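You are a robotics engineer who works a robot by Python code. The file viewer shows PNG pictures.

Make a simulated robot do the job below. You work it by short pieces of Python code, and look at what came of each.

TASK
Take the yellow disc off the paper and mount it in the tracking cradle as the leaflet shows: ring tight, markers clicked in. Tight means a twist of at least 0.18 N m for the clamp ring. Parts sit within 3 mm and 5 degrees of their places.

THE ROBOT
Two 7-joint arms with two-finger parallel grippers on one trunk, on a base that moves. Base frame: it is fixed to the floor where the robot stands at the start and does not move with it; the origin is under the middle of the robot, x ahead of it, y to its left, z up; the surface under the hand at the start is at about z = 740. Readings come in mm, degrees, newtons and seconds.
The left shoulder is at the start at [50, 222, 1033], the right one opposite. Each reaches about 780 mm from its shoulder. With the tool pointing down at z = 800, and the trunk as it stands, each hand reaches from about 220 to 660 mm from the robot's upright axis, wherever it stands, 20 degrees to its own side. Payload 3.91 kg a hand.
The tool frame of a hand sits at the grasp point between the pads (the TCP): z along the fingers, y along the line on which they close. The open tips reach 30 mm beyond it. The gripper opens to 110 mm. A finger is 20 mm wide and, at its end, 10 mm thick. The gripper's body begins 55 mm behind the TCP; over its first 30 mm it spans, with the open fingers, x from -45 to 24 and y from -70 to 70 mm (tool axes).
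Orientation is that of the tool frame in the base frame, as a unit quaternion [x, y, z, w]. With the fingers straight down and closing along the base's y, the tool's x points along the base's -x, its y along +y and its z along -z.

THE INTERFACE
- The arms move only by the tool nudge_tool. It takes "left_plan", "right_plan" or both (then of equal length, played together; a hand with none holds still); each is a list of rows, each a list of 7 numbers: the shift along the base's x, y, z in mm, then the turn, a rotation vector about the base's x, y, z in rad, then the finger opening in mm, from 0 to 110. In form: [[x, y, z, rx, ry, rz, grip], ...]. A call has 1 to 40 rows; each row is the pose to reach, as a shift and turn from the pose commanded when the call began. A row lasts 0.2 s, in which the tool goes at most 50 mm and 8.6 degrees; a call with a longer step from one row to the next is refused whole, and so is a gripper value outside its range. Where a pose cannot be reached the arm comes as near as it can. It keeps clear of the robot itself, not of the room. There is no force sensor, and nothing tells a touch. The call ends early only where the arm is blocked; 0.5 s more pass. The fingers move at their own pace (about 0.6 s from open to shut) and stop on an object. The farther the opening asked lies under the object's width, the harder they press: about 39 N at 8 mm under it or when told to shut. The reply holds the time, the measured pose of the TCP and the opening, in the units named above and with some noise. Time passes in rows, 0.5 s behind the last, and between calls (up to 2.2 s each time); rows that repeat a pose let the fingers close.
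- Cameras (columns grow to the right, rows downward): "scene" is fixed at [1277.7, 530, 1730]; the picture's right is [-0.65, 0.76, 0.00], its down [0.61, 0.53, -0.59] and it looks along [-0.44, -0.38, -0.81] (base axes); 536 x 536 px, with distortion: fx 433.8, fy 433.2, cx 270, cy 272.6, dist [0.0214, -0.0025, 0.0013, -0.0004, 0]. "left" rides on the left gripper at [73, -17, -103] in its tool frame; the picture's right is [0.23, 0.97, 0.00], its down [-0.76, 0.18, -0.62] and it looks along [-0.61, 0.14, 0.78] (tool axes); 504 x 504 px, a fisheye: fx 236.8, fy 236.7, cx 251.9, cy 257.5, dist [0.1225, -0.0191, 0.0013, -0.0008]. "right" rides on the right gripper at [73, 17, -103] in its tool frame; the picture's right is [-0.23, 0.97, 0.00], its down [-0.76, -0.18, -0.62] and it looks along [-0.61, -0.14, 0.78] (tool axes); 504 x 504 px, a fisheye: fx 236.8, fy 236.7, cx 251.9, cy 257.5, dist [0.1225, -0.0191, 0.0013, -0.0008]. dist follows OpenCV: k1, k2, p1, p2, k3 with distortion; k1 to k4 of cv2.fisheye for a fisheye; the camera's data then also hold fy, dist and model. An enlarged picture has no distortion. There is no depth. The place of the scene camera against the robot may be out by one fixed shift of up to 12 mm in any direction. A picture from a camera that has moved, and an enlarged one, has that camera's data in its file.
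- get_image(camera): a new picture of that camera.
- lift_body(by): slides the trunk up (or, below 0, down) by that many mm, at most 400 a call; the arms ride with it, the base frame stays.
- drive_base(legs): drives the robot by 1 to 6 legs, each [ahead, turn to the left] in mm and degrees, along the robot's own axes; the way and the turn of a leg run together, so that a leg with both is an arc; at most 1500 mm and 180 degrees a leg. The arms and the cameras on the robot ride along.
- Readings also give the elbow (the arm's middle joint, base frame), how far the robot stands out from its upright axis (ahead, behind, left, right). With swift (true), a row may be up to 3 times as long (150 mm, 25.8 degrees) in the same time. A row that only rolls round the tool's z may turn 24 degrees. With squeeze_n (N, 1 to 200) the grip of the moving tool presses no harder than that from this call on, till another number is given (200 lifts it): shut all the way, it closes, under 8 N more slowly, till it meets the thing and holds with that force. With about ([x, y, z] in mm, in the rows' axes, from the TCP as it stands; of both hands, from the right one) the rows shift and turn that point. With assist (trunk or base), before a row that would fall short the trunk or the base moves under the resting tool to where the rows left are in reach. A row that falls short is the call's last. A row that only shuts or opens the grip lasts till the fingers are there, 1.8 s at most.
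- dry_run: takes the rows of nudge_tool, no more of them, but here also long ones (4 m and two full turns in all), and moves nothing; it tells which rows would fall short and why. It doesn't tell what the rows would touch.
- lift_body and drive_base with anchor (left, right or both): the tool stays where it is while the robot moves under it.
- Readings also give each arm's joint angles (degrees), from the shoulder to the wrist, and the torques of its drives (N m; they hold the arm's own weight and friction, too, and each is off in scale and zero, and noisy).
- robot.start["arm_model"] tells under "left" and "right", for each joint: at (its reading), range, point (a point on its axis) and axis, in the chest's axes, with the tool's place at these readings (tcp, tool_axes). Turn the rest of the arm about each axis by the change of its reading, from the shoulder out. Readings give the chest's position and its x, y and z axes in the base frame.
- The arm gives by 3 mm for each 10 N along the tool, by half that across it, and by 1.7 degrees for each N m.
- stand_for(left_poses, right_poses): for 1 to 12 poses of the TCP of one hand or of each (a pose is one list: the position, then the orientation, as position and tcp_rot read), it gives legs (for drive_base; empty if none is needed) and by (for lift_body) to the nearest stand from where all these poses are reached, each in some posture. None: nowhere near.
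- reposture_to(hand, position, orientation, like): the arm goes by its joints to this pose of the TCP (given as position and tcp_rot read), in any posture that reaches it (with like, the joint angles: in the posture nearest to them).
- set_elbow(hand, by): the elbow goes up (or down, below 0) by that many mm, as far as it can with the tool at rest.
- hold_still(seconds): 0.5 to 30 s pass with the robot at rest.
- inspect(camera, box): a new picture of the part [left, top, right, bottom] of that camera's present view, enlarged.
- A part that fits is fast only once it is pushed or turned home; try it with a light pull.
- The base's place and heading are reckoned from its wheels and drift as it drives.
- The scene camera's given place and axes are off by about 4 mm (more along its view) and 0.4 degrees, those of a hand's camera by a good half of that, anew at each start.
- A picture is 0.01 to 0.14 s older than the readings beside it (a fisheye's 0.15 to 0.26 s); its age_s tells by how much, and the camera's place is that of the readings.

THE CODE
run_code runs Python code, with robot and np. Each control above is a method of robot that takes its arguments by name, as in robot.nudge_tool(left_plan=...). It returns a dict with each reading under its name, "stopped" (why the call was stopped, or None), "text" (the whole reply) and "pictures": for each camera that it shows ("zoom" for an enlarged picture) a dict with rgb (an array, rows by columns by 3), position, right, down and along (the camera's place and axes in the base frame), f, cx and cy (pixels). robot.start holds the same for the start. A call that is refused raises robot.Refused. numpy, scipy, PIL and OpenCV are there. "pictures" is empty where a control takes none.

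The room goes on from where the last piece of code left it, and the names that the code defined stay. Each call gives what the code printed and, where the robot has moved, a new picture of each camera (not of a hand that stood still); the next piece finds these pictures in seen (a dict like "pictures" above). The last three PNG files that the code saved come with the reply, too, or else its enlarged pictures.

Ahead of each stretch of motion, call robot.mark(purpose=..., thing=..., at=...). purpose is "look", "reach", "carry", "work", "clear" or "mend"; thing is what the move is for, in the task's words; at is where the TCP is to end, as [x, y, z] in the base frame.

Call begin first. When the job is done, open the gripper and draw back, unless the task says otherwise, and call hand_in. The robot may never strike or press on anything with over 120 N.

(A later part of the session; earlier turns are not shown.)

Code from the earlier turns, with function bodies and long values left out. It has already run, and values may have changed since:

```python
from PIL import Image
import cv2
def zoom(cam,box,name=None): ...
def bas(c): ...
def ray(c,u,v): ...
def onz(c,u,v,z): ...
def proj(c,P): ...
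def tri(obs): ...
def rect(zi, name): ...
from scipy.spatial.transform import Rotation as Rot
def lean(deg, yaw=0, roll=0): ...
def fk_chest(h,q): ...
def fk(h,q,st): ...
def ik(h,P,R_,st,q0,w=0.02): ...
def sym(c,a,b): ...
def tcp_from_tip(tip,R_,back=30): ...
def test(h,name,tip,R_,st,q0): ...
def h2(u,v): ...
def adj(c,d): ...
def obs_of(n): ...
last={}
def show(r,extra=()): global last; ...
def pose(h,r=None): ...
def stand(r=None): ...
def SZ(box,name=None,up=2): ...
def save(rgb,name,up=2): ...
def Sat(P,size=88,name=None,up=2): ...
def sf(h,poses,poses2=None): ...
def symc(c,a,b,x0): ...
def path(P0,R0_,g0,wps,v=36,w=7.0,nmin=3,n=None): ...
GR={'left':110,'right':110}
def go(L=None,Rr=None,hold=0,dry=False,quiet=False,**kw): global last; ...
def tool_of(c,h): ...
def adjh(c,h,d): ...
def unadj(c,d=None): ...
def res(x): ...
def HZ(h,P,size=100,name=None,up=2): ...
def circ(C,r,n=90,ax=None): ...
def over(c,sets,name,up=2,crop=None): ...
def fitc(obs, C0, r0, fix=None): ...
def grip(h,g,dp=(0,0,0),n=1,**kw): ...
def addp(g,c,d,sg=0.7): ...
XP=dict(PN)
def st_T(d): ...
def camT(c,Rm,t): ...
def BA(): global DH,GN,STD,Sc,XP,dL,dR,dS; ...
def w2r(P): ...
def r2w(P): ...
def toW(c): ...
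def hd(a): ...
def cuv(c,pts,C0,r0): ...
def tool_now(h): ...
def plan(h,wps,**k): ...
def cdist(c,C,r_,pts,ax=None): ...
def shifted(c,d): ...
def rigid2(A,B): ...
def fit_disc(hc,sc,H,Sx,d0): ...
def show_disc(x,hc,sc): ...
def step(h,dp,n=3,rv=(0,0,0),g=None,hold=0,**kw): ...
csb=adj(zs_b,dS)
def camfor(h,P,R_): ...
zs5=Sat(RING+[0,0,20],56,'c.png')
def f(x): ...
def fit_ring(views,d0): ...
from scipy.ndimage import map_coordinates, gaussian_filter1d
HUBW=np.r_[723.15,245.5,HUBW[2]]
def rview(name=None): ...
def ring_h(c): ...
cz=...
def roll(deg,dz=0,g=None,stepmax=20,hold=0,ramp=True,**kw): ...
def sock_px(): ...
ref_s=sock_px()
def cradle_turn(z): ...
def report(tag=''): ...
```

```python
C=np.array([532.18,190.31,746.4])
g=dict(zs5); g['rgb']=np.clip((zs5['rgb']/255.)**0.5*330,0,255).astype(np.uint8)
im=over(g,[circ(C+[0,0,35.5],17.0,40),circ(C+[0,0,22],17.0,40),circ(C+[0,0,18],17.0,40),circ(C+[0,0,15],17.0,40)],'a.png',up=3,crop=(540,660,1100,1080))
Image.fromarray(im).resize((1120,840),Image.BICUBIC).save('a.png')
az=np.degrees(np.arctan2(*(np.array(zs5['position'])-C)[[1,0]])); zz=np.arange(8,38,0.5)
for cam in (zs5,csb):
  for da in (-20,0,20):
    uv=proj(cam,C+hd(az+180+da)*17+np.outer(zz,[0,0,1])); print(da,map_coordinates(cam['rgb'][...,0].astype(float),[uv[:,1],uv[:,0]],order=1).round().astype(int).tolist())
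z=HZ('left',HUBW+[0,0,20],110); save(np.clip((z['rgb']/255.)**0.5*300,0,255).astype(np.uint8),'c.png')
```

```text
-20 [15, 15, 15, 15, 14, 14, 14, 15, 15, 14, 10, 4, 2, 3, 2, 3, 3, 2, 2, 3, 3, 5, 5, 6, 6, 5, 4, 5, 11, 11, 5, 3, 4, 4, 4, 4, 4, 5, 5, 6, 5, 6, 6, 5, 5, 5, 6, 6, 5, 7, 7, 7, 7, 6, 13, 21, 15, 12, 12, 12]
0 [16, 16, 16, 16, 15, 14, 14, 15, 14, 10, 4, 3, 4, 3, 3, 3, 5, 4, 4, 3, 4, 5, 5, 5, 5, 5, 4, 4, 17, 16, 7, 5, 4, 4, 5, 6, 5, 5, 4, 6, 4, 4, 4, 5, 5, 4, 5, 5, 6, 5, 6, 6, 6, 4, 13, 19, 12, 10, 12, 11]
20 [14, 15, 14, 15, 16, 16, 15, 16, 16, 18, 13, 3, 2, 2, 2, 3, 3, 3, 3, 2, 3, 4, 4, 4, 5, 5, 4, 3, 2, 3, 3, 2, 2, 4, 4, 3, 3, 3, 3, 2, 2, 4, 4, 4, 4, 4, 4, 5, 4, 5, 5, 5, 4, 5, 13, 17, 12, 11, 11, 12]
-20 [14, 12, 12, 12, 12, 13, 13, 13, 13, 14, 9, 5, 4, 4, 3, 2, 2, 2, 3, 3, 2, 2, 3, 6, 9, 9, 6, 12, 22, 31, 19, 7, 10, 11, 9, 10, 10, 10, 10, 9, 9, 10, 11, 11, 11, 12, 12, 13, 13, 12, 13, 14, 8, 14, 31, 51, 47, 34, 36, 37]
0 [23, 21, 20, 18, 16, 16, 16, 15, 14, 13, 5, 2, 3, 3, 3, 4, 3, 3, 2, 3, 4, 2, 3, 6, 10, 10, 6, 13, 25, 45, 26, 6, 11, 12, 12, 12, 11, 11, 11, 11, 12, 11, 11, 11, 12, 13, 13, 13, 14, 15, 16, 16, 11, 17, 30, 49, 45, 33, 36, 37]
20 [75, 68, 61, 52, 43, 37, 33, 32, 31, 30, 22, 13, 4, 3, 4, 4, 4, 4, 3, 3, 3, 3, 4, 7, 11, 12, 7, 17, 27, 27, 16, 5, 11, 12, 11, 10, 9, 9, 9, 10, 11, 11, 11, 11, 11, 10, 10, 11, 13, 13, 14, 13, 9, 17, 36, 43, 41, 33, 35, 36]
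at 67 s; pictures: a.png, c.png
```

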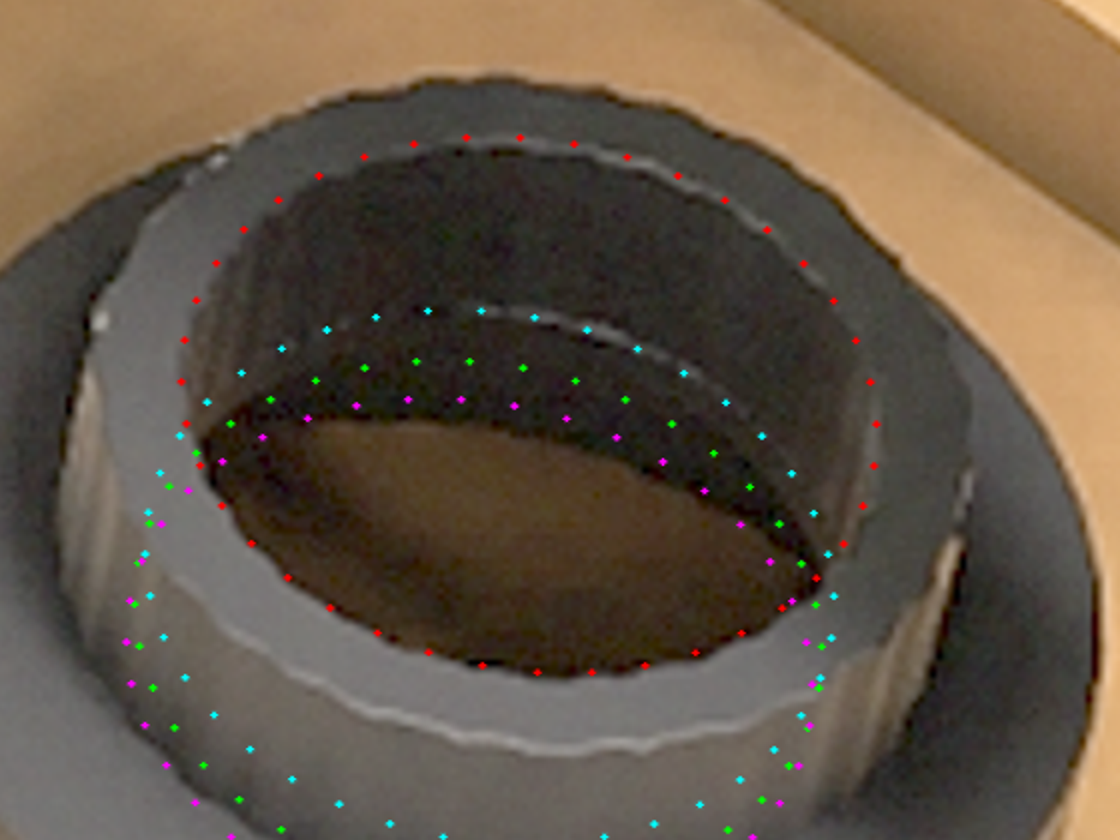

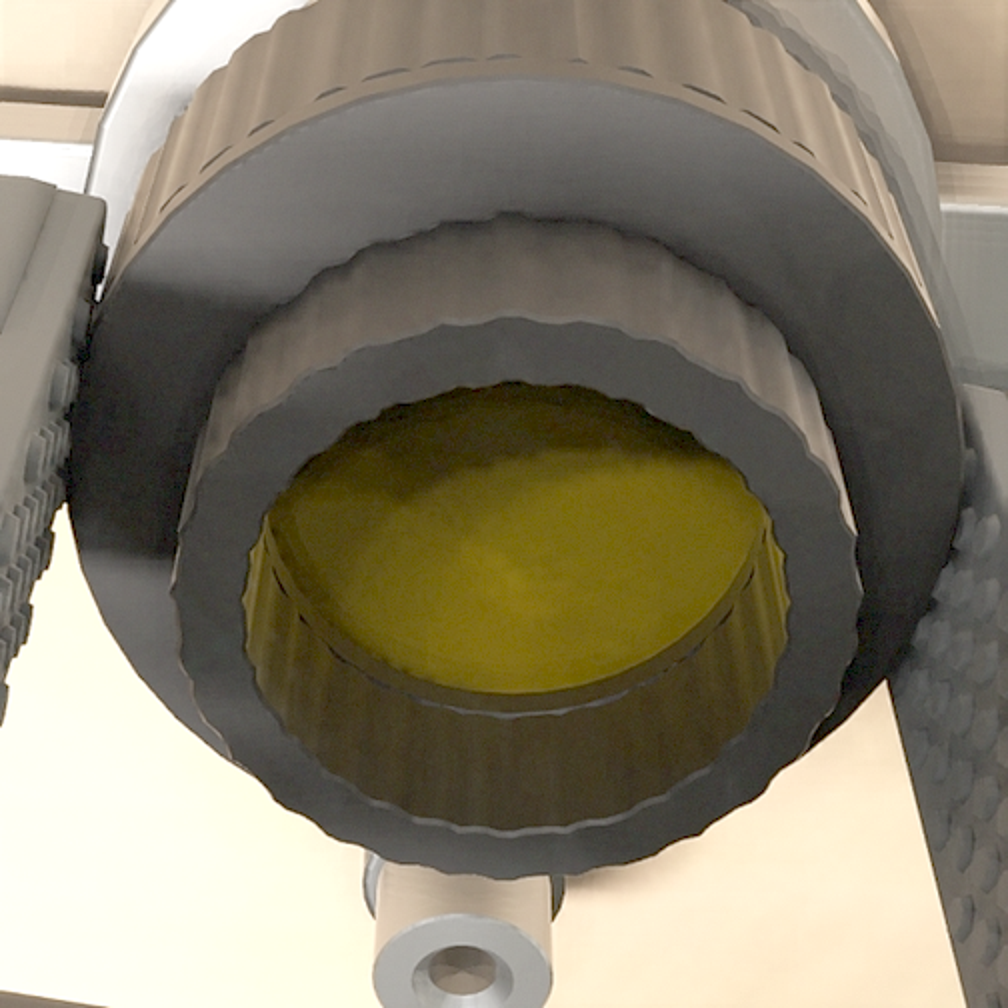

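```python
def rewind(deg,dz=0):
    n=int(np.ceil(abs(deg)/23.5))+1; k=np.arange(1,n+1); vel=np.minimum(1,np.minimum(k,n+1-k)/2); s_=np.cumsum(vel)/vel.sum()
    rows=[[0.,0.,0.,0.,0.,0.,70.]]+[[0.,0.,0.,0.,0.,float(np.radians(deg*a)),70.] for a in s_]
    if dz: rows.append([0.,0.,float(dz),0.,0.,float(np.radians(deg)),70.])
    rows.append([0.,0.,float(dz),0.,0.,float(np.radians(deg)),0.])
    return go(rows,quiet=True)
r=rewind(328,dz=1.0); report('regrip')
```

```text
regrip ring [-4.95 -5.15 -5.05 -5.15 -5.1 ] -5.08 sockets moved [[0.0, 0.0, 0.97], [0.0, 0.0, 0.98]] j7 162.1 tq [14.25, 0.7, 4.95, 1.53, -0.45, 0.19, -0.07] pos [724.4, 242.7, 799.4] 58.9
at 72 s; pictures: scene, left, c.png, s.png
```

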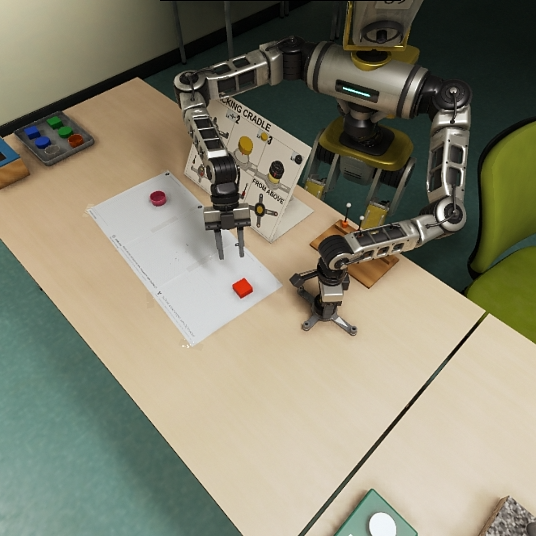

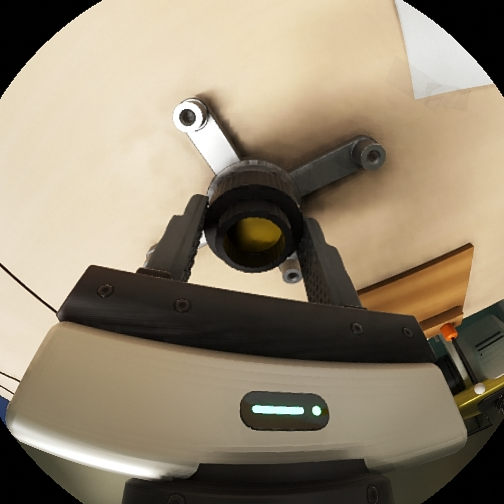

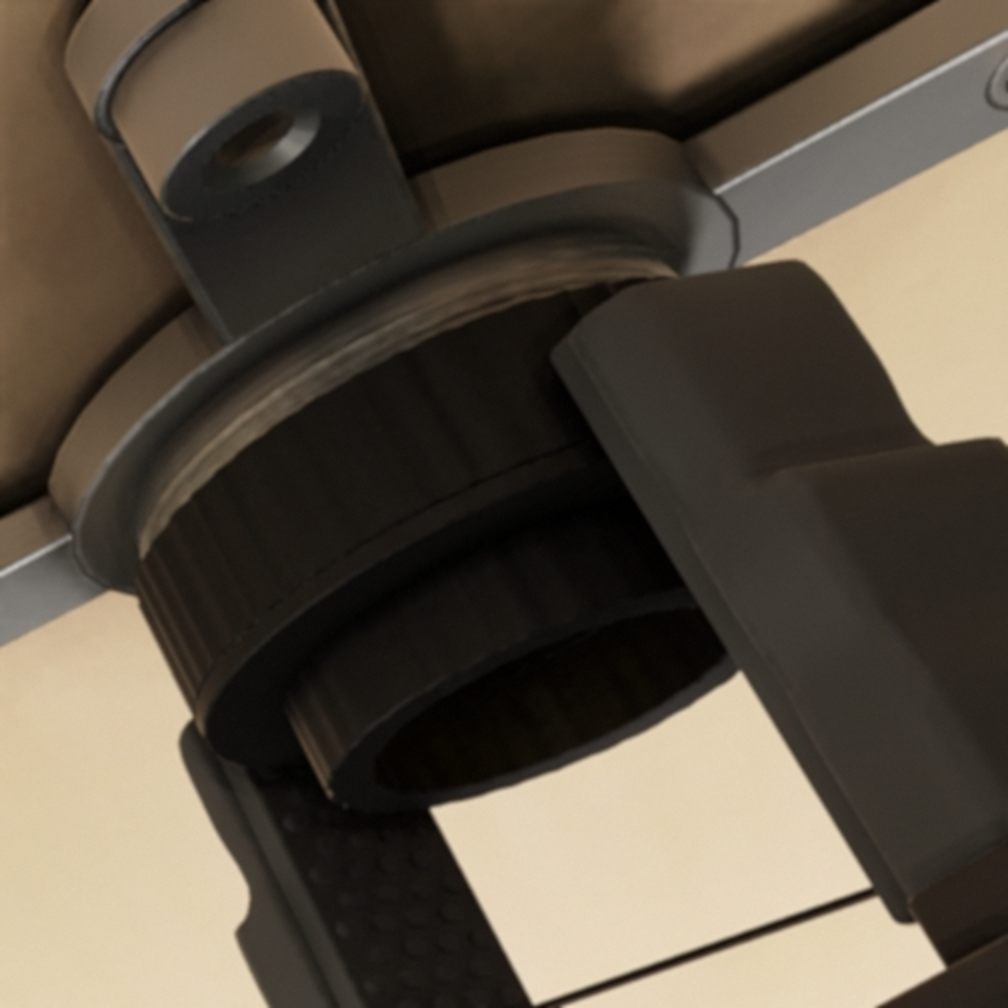

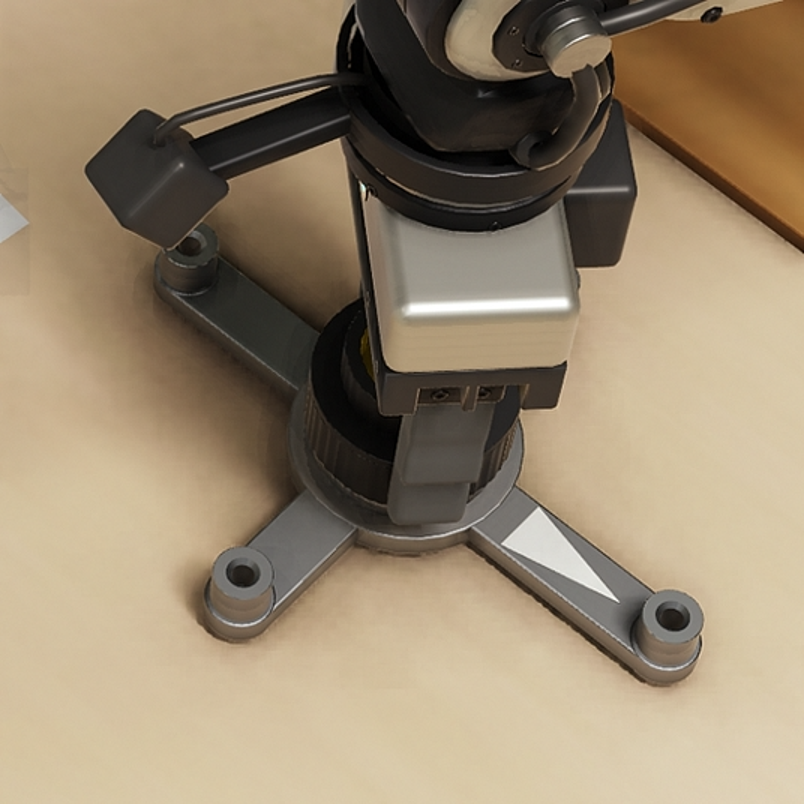

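```python
def stroke(deg,dz=-3.0,hold=1,stepmax=23):
    rows=[[0.,0.,float(dz),0.,0.,float(np.radians(-6)),0.]]; rest=abs(deg)-6
    n=int(np.ceil(rest/stepmax))+1; k=np.arange(1,n+1); vel=np.minimum(1,np.minimum(k+0.3,n+1-k)/2); s_=np.cumsum(vel)/vel.sum()
    rows+=[[0.,0.,float(dz),0.,0.,float(np.radians(-6-rest*a)),0.] for a in s_]
    return go(rows,hold=hold,quiet=True)
r=stroke(-330); report('stroke 2')
```

```text
stroke 2 ring [-6.95 -7.15 -7.1  -7.15 -6.95] -7.06 sockets moved [[0.0, 0.0, 0.97], [0.0, 0.0, 0.98]] j7 -163.1 tq [13.09, -0.09, 4.24, 0.21, -0.05, -0.02, -0.07] pos [724.6, 244.4, 798.0] 58.9
at 75 s; pictures: scene, left, c.png, s.png
```

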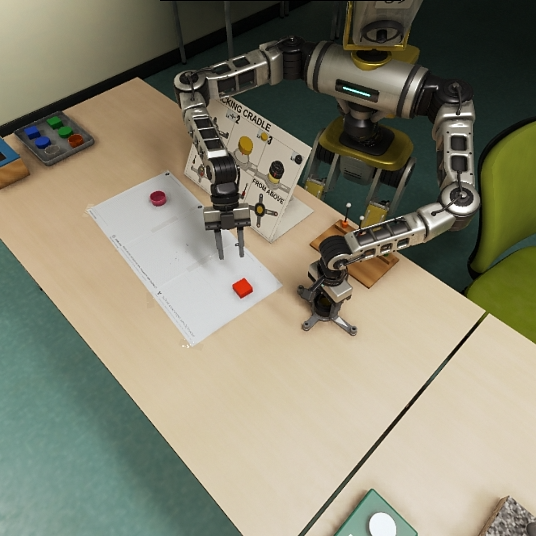

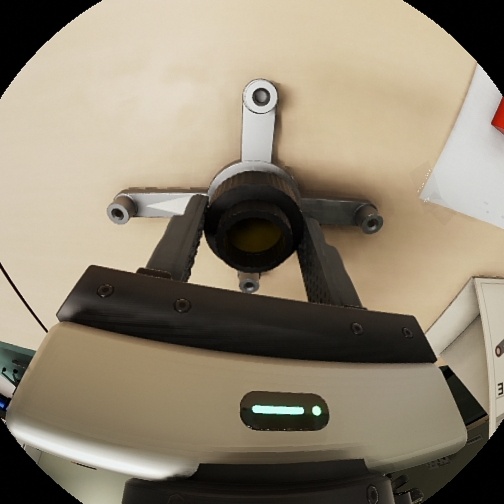

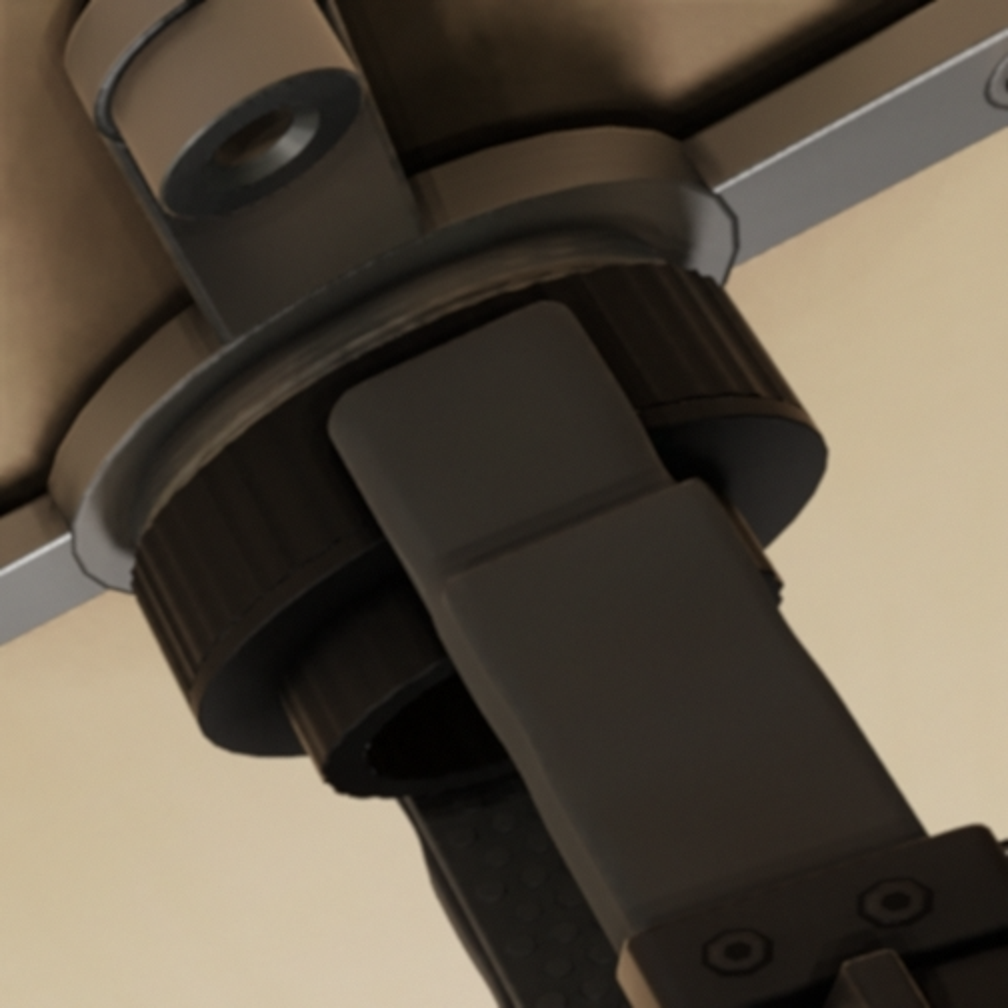

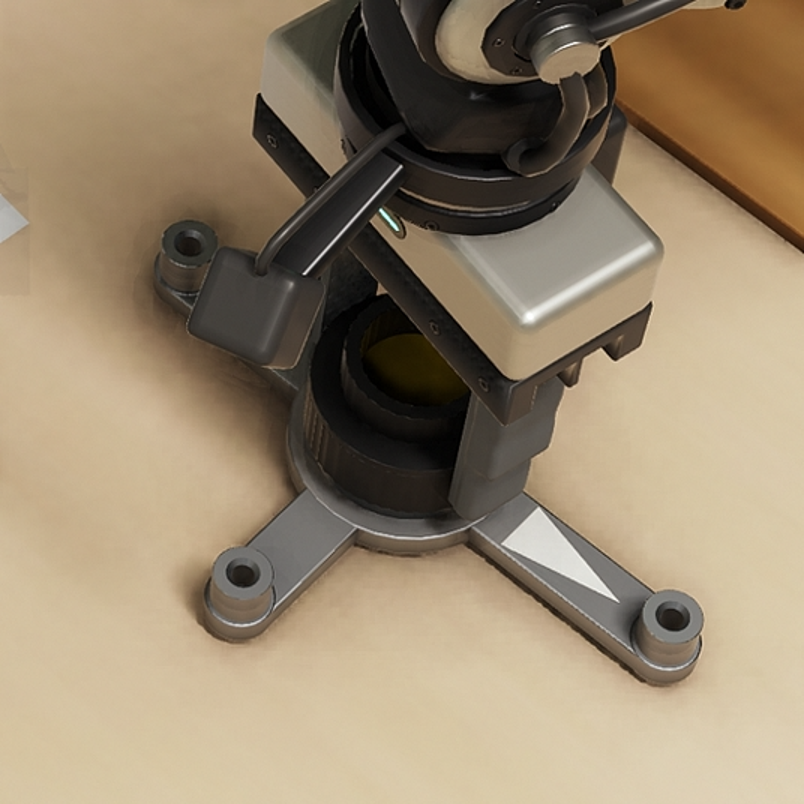

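```python
r=rewind(330,dz=1.0); report('regrip')
def tight():
    z=sock_px(); m=cradle_turn(z); return abs(last['left_joint torques'][6])>0.22 or max(np.hypot(a[0],a[1]) for a in m)>1.5
r=stroke(-200,dz=-3.5,hold=2); report('stroke 3a')
if not tight():
    r=roll(-130,hold=2,stepmax=20,quiet=True); report('stroke 3b')
```

```text
regrip ring [-6.8  -6.95 -6.9  -6.85 -6.7 ] -6.84 sockets moved [[0.0, 0.0, 0.97], [0.0, 0.0, 0.98]] j7 162.3 tq [13.58, 0.1, 4.7, 2.28, -0.04, 0.05, 0.02] pos [724.3, 245.5, 798.0] 58.9
stroke 3a ring [-8.5  -9.   -8.2  -8.4  -8.25] -8.47 sockets moved [[0.0, 0.0, 0.97], [0.0, 0.0, 0.98]] j7 -33.4 tq [12.26, 1.02, 3.91, 0.0, -0.43, 0.26, -0.06] pos [725.0, 243.9, 797.8] 58.9
stroke 3b ring [-8.95 -9.05 -9.   -9.05 -8.85] -8.98 sockets moved [[0.0, 0.0, 0.97], [0.0, 0.0, 0.98]] j7 -162.6 tq [13.18, 0.22, 4.59, 0.04, -0.53, 0.47, -0.06] pos [724.2, 244.3, 796.5] 58.9
at 85 s; pictures: scene, c.png, s.png
```

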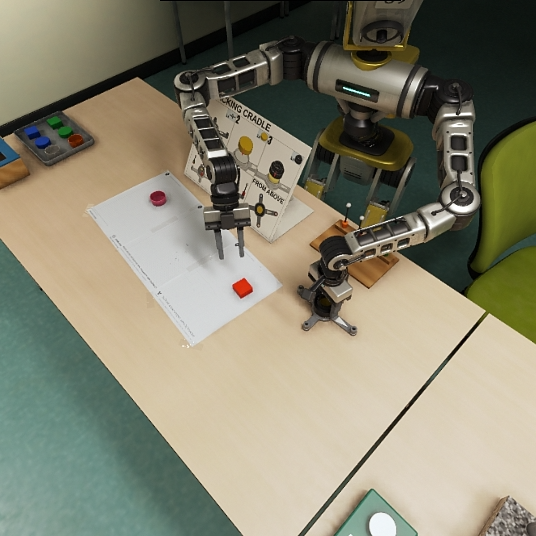

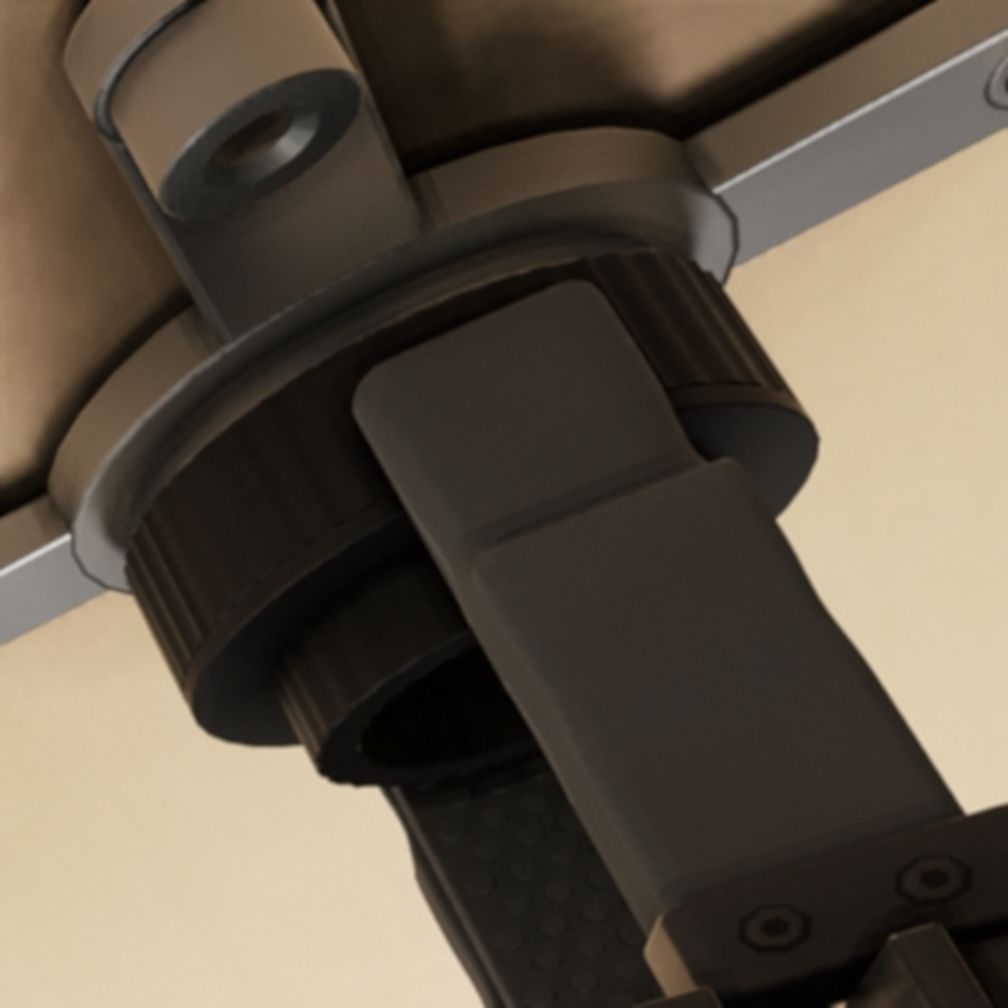

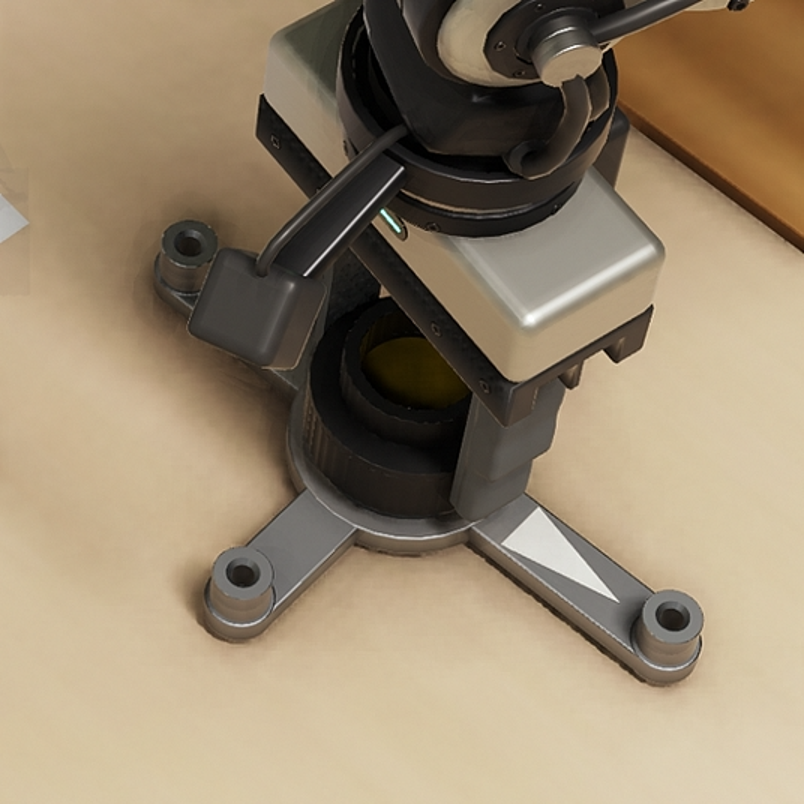

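```python
r=rewind(320,dz=1.5); report('regrip')
r=stroke(-70,dz=-3.5,hold=1); report('70'); tot=70
while not tight() and tot<300:
    r=roll(-24,stepmax=12,ramp=False,hold=1,quiet=True); tot+=24; report(str(tot))
    if abs(last['left_joint torques'][6])>0.15: break
```

```text
regrip ring [-8.45 -8.6  -8.7  -8.7  -8.5 ] -8.59 sockets moved [[0.4, 0.3, 0.99], [0.4, 0.3, 0.98]] j7 152.7 tq [13.88, 0.27, 4.48, 2.58, -0.26, 0.1, 0.06] pos [725.0, 246.2, 796.1] 58.6
70 ring [-8.4  -8.65 -8.8  -9.   -9.  ] -8.77 sockets moved [[0.4, 0.3, 0.99], [0.4, 0.3, 0.98]] j7 84.8 tq [11.47, -0.69, 3.3, 0.86, 0.07, 0.48, -0.02] pos [725.2, 246.1, 795.7] 58.6
94 ring [-8.95 -9.1  -9.45 -9.35 -9.55] -9.28 sockets moved [[0.4, 0.3, 0.99], [0.4, 0.3, 0.98]] j7 61.1 tq [11.68, 0.06, 3.43, 0.95, 0.09, 0.61, -0.03] pos [725.2, 246.0, 795.6] 58.6
118 ring [-9.2  -9.35 -9.35 -9.4  -9.5 ] -9.36 sockets moved [[4.3, -0.0, 0.96], [0.2, -2.5, 0.98]] j7 38.4 tq [11.23, -0.32, 3.32, 1.26, 0.17, -0.23, -0.49] pos [726.7, 245.2, 795.6] 58.5
at 93 s; pictures: scene, left, c.png, s.png
```

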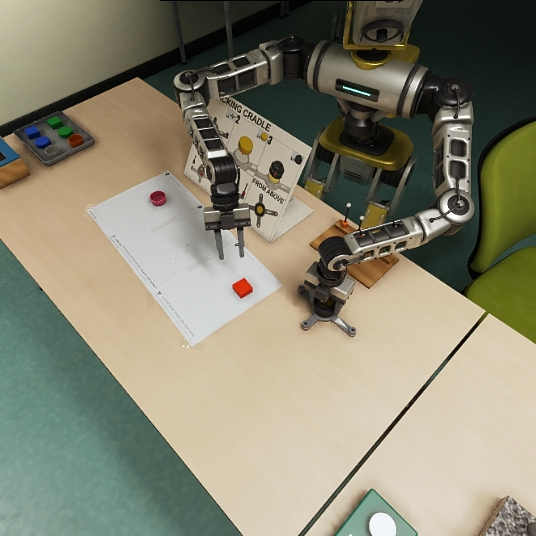

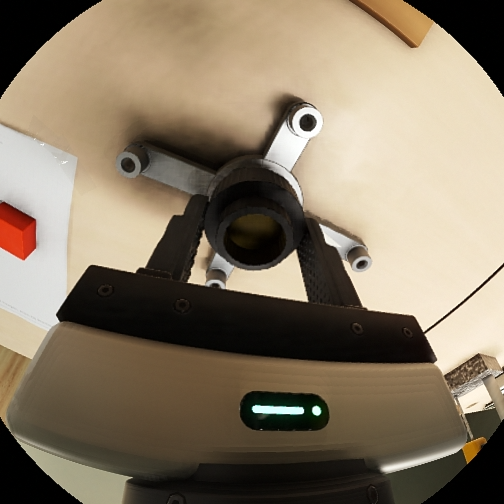

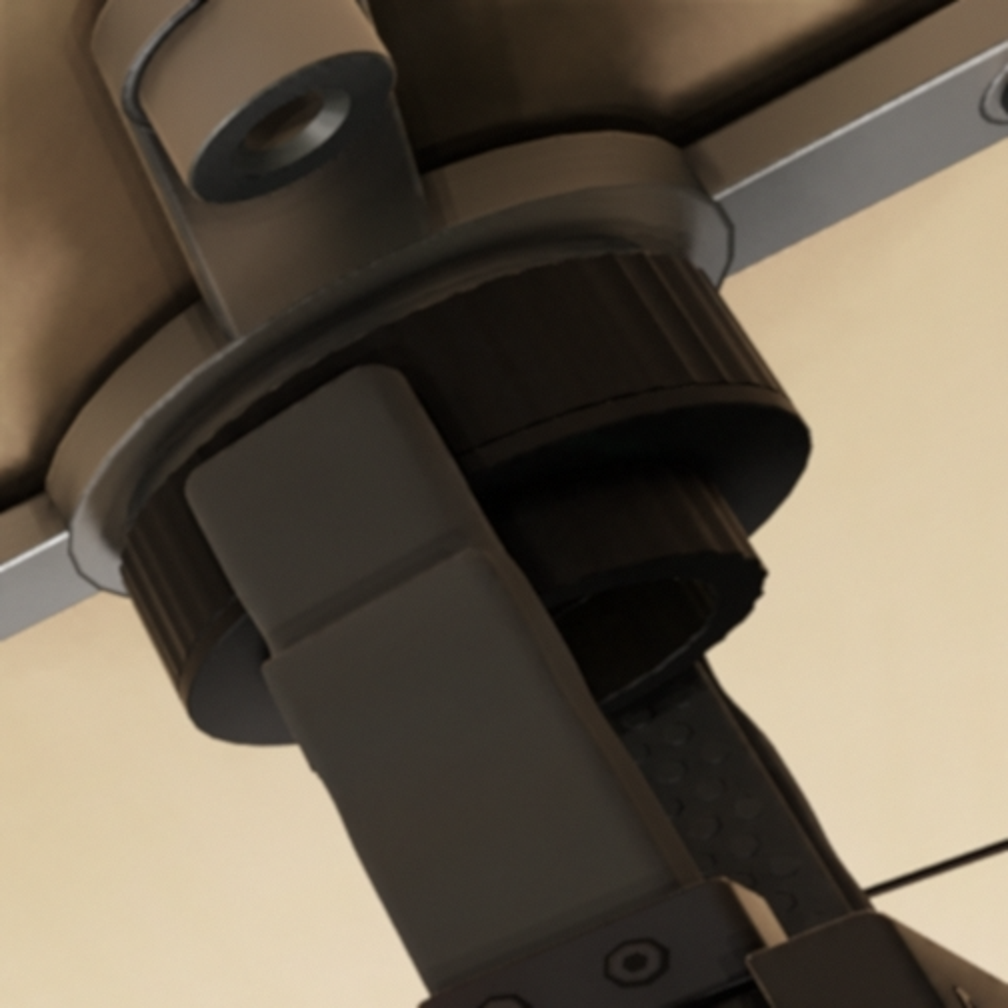

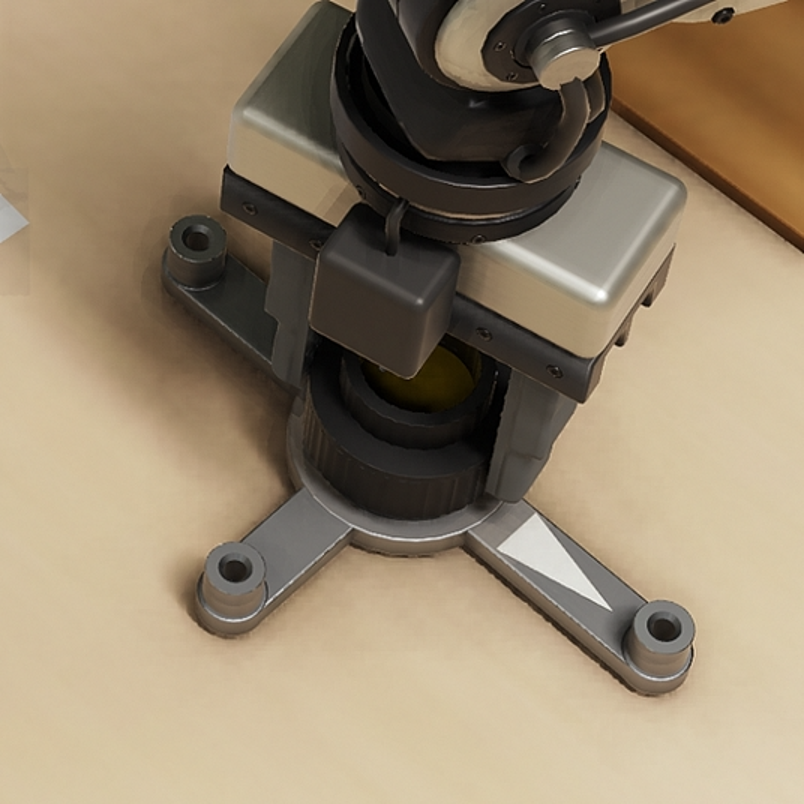

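```python
TQ_ring=last['left_joint torques'][6]
MK={'o':XP['Jo'],'r':XP['Jr'],'b':XP['Jb'],'g':XP['Jg']}
Ro=lean(25,0)
tipO=w2r(MK['o'])+[2,0,-11]; GO=tcp_from_tip(tipO,Ro); preO=GO+[0,0,26]
P1,R1=tool_now('left')
GRsave=GR['left']; GR['left']=72
L=plan('left',[(P1+[0,0,42],R1,72),(np.array([620,185,895]),lean(10,3),50),(preO+[45,5,66],lean(22,0),36),(preO+[8,0,26],Ro,34),(preO,Ro,34)],v=38)
GR['left']=GRsave
L=[[0.,0,0,0,0,0,72.]]+L
d=go(L+[list(np.array(L[-1])-[0,0,26,0,0,0,0])],dry=True); print(len(L),GO)
st=stand(); q=np.array(last['left_joint angles'])
for row in L[::2]+[L[-1],list(np.array(L[-1])-[0,0,26,0,0,0,0])]:
    q,e=ik('left',P1+row[:3],Rot.from_rotvec(row[3:6])*R1,st,q); print((P1+row[:3]).round(),q.round(),fk('left',q,st)[2][[3,5]].round().tolist(),round(e,1))
```

```text
DRY left hand would fall short: row 12, 13, 14, 15, 16 (row 12: joint 4 at its end (1 is at the shoulder); short by 20.0 mm and 2.0 degrees; no clear posture reaches the last pose from here; it does with the base -100.0 mm ahead and 0.0 to the left; it does with the tool turned by [0.0, 15.0, 0.0] degrees about the base axes; with assist the robot looks for a place from which the rows are in reach)
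15 [448.72 121.56 795.88]
[728. 244. 795.] [ 68.  25. -76.  70.  70. -87.  38.] [[473.0, 380.0, 1005.0], [727.0, 244.0, 985.0]] 0.0
[728. 244. 831.] [ 71.  26. -75.  72.  72. -91.  39.] [[476.0, 386.0, 1020.0], [727.0, 244.0, 1021.0]] 0.0
[698. 227. 872.] [ 73.  30. -73.  87.  73. -95.  48.] [[465.0, 406.0, 1030.0], [688.0, 226.0, 1062.0]] 0.0
[630. 190. 894.] [ 71.  36. -72. 111.  70. -98.  63.] [[446.0, 427.0, 1028.0], [600.0, 188.0, 1082.0]] 0.0
[569. 158. 894.] [  69.   36.  -74.  128.   64. -100.   76.] [[441.0, 428.0, 1017.0], [520.0, 157.0, 1078.0]] 0.0
[508. 130. 890.] [  66.   32.  -79.  142.   54. -106.   90.] [[448.0, 411.0, 1000.0], [441.0, 130.0, 1067.0]] 0.0
[459. 122. 853.] [  63.   26.  -93.  144.   42. -109.  100.] [[458.0, 382.0, 976.0], [399.0, 103.0, 1022.0]] 21.2
[449. 122. 822.] [  62.   27. -102.  144.   32. -105.  103.] [[450.0, 387.0, 969.0], [382.0, 107.0, 989.0]] 16.0
[449. 122. 822.] [  64.   27. -104.  144.   33. -103.  105.] [[456.0, 386.0, 977.0], [382.0, 107.0, 989.0]] 16.0
[449. 122. 796.] [  62.   30. -110.  144.   26.  -99.  105.] [[444.0, 398.0, 972.0], [371.0, 119.0, 967.0]] 3.2
at 93 s; pictures: scene
```

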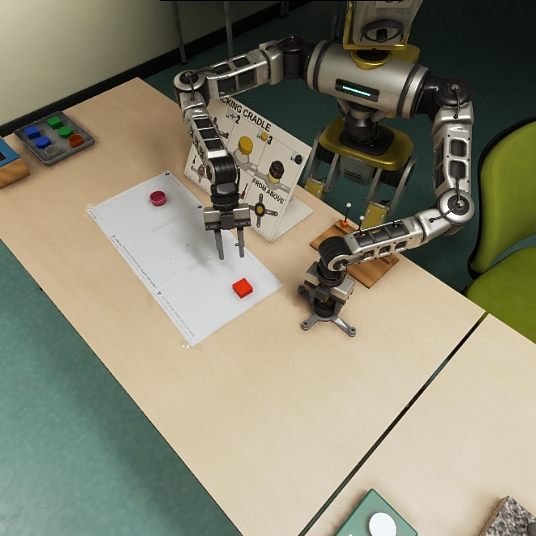

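```python
Ro=lean(25,42)
tipO=w2r(MK['o'])+hd(42)*2+[0,0,-11]; GO=tcp_from_tip(tipO,Ro); preO=GO+[0,0,26]
GR['left']=72
L=plan('left',[(P1+[0,0,42],R1,72),(np.array([620,190,895]),lean(9,20),50),(preO+[42,18,68],lean(21,39),36),(preO+[6,4,28],Ro,34),(preO,Ro,34)],v=38)
GR['left']=GRsave
L=[[0.,0,0,0,0,0,72.]]+L
d=go(L+[list(np.array(L[-1])-[0,0,26,0,0,0,0])],dry=True); print(len(L),GO)
st=stand(); q=np.array(last['left_joint angles'])
corner=np.array([452,-25,970.])
for row in L[::2]+[L[-1],list(np.array(L[-1])-[0,0,26,0,0,0,0])]:
    q,e=ik('left',P1+row[:3],Rot.from_rotvec(row[3:6])*R1,st,q); pts=fk('left',q,st)[2]; print((P1+row[:3]).round(),q.round(),pts[[3,5]].round().tolist(),round(e,1),'wrist-leaflet',np.linalg.norm(pts[5]-corner).round())
```

```text
DRY every row is in reach
15 [451.46 114.42 795.88]
[728. 244. 795.] [ 68.  25. -76.  70.  70. -87.  38.] [[473.0, 380.0, 1005.0], [727.0, 244.0, 985.0]] 0.0 wrist-leaflet 385.0
[728. 244. 831.] [ 71.  26. -75.  72.  72. -91.  39.] [[476.0, 386.0, 1020.0], [727.0, 244.0, 1021.0]] 0.0 wrist-leaflet 388.0
[697. 228. 872.] [ 73.  30. -73.  87.  72. -96.  52.] [[465.0, 406.0, 1030.0], [688.0, 226.0, 1062.0]] 0.0 wrist-leaflet 357.0
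[628. 194. 895.] [  71.   35.  -71.  110.   69. -101.   78.] [[449.0, 423.0, 1025.0], [602.0, 185.0, 1083.0]] 0.0 wrist-leaflet 282.0
[566. 165. 894.] [  68.   33.  -73.  126.   64. -108.  103.] [[451.0, 414.0, 1011.0], [527.0, 143.0, 1079.0]] 0.0 wrist-leaflet 214.0
[505. 137. 891.] [  72.   25.  -83.  136.   63. -115.  132.] [[478.0, 381.0, 1018.0], [454.0, 98.0, 1070.0]] 0.0 wrist-leaflet 158.0
[459. 119. 854.] [  75.   15. -100.  139.   59. -115.  154.] [[503.0, 335.0, 1022.0], [399.0, 66.0, 1026.0]] 0.0 wrist-leaflet 119.0
[451. 114. 822.] [  72.   14. -106.  137.   53. -113.  156.] [[500.0, 328.0, 1005.0], [392.0, 61.0, 994.0]] 0.0 wrist-leaflet 107.0
[451. 114. 822.] [  72.   14. -106.  137.   53. -113.  156.] [[500.0, 328.0, 1005.0], [392.0, 61.0, 994.0]] 0.0 wrist-leaflet 107.0
[451. 114. 796.] [  70.   14. -111.  134.   48. -110.  155.] [[496.0, 329.0, 995.0], [392.0, 61.0, 968.0]] 0.0 wrist-leaflet 105.0
at 93 s; pictures: scene
```

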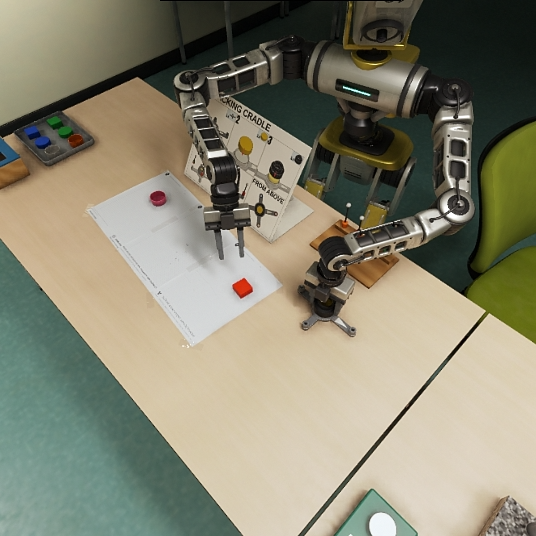

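```python
GR['left']=72
L=plan('left',[(P1+[0,0,42],R1,72),(np.array([610,185,897]),lean(10,20),50),(preO+hd(42)*22+[4,0,76],lean(23,40),34),(preO+hd(42)*3+[0,0,42],Ro,32),(preO,Ro,32)],v=36)
GR['left']=GRsave
L=[[0.,0,0,0,0,0,72.]]+L
d=go(L,dry=True)
if 'every row' in d['text']:
    robot.mark(purpose='reach',thing='orange marker',at=GO.tolist())
    r=go(L,hold=2,squeeze_n=200)
    zh=HZ('left',MK['o']+[0,0,0],170,'a.png'); zs5=Sat(MK['o']+[0,0,25],56,'c.png'); zs6=Sat(HUBW,88,'s.png')
```

```text
DRY every row is in reach
t 97.0 stopped None
  left [450.2, 114.7, 817.6] q [-0.341, 0.915, 0.077, 0.199] grip 32.3 
     j [86.4, 8.2, -115.7, 137.6, 61.1, -99.3, 163.6] tq [8.12, -0.19, 3.88, 1.26, -0.13, -0.25, -0.05] elbow [524.1, 305.0, 1067.2]
  right [800.7, -8.0, 880.0] q [-0.393, 0.882, 0.106, 0.237] grip 39.8 
     j [85.7, 37.6, -93.8, 90.4, -102.8, 54.8, -161.0] tq [11.27, 0.33, 4.99, -0.18, -0.3, -0.4, 0.04] elbow [592.8, -326.8, 1074.7]
  base [228.9, 0.2, 10.6] chest [228.2, -1.0, 1098.7]
at 97 s; pictures: scene, left, a.png, c.png, s.png
```

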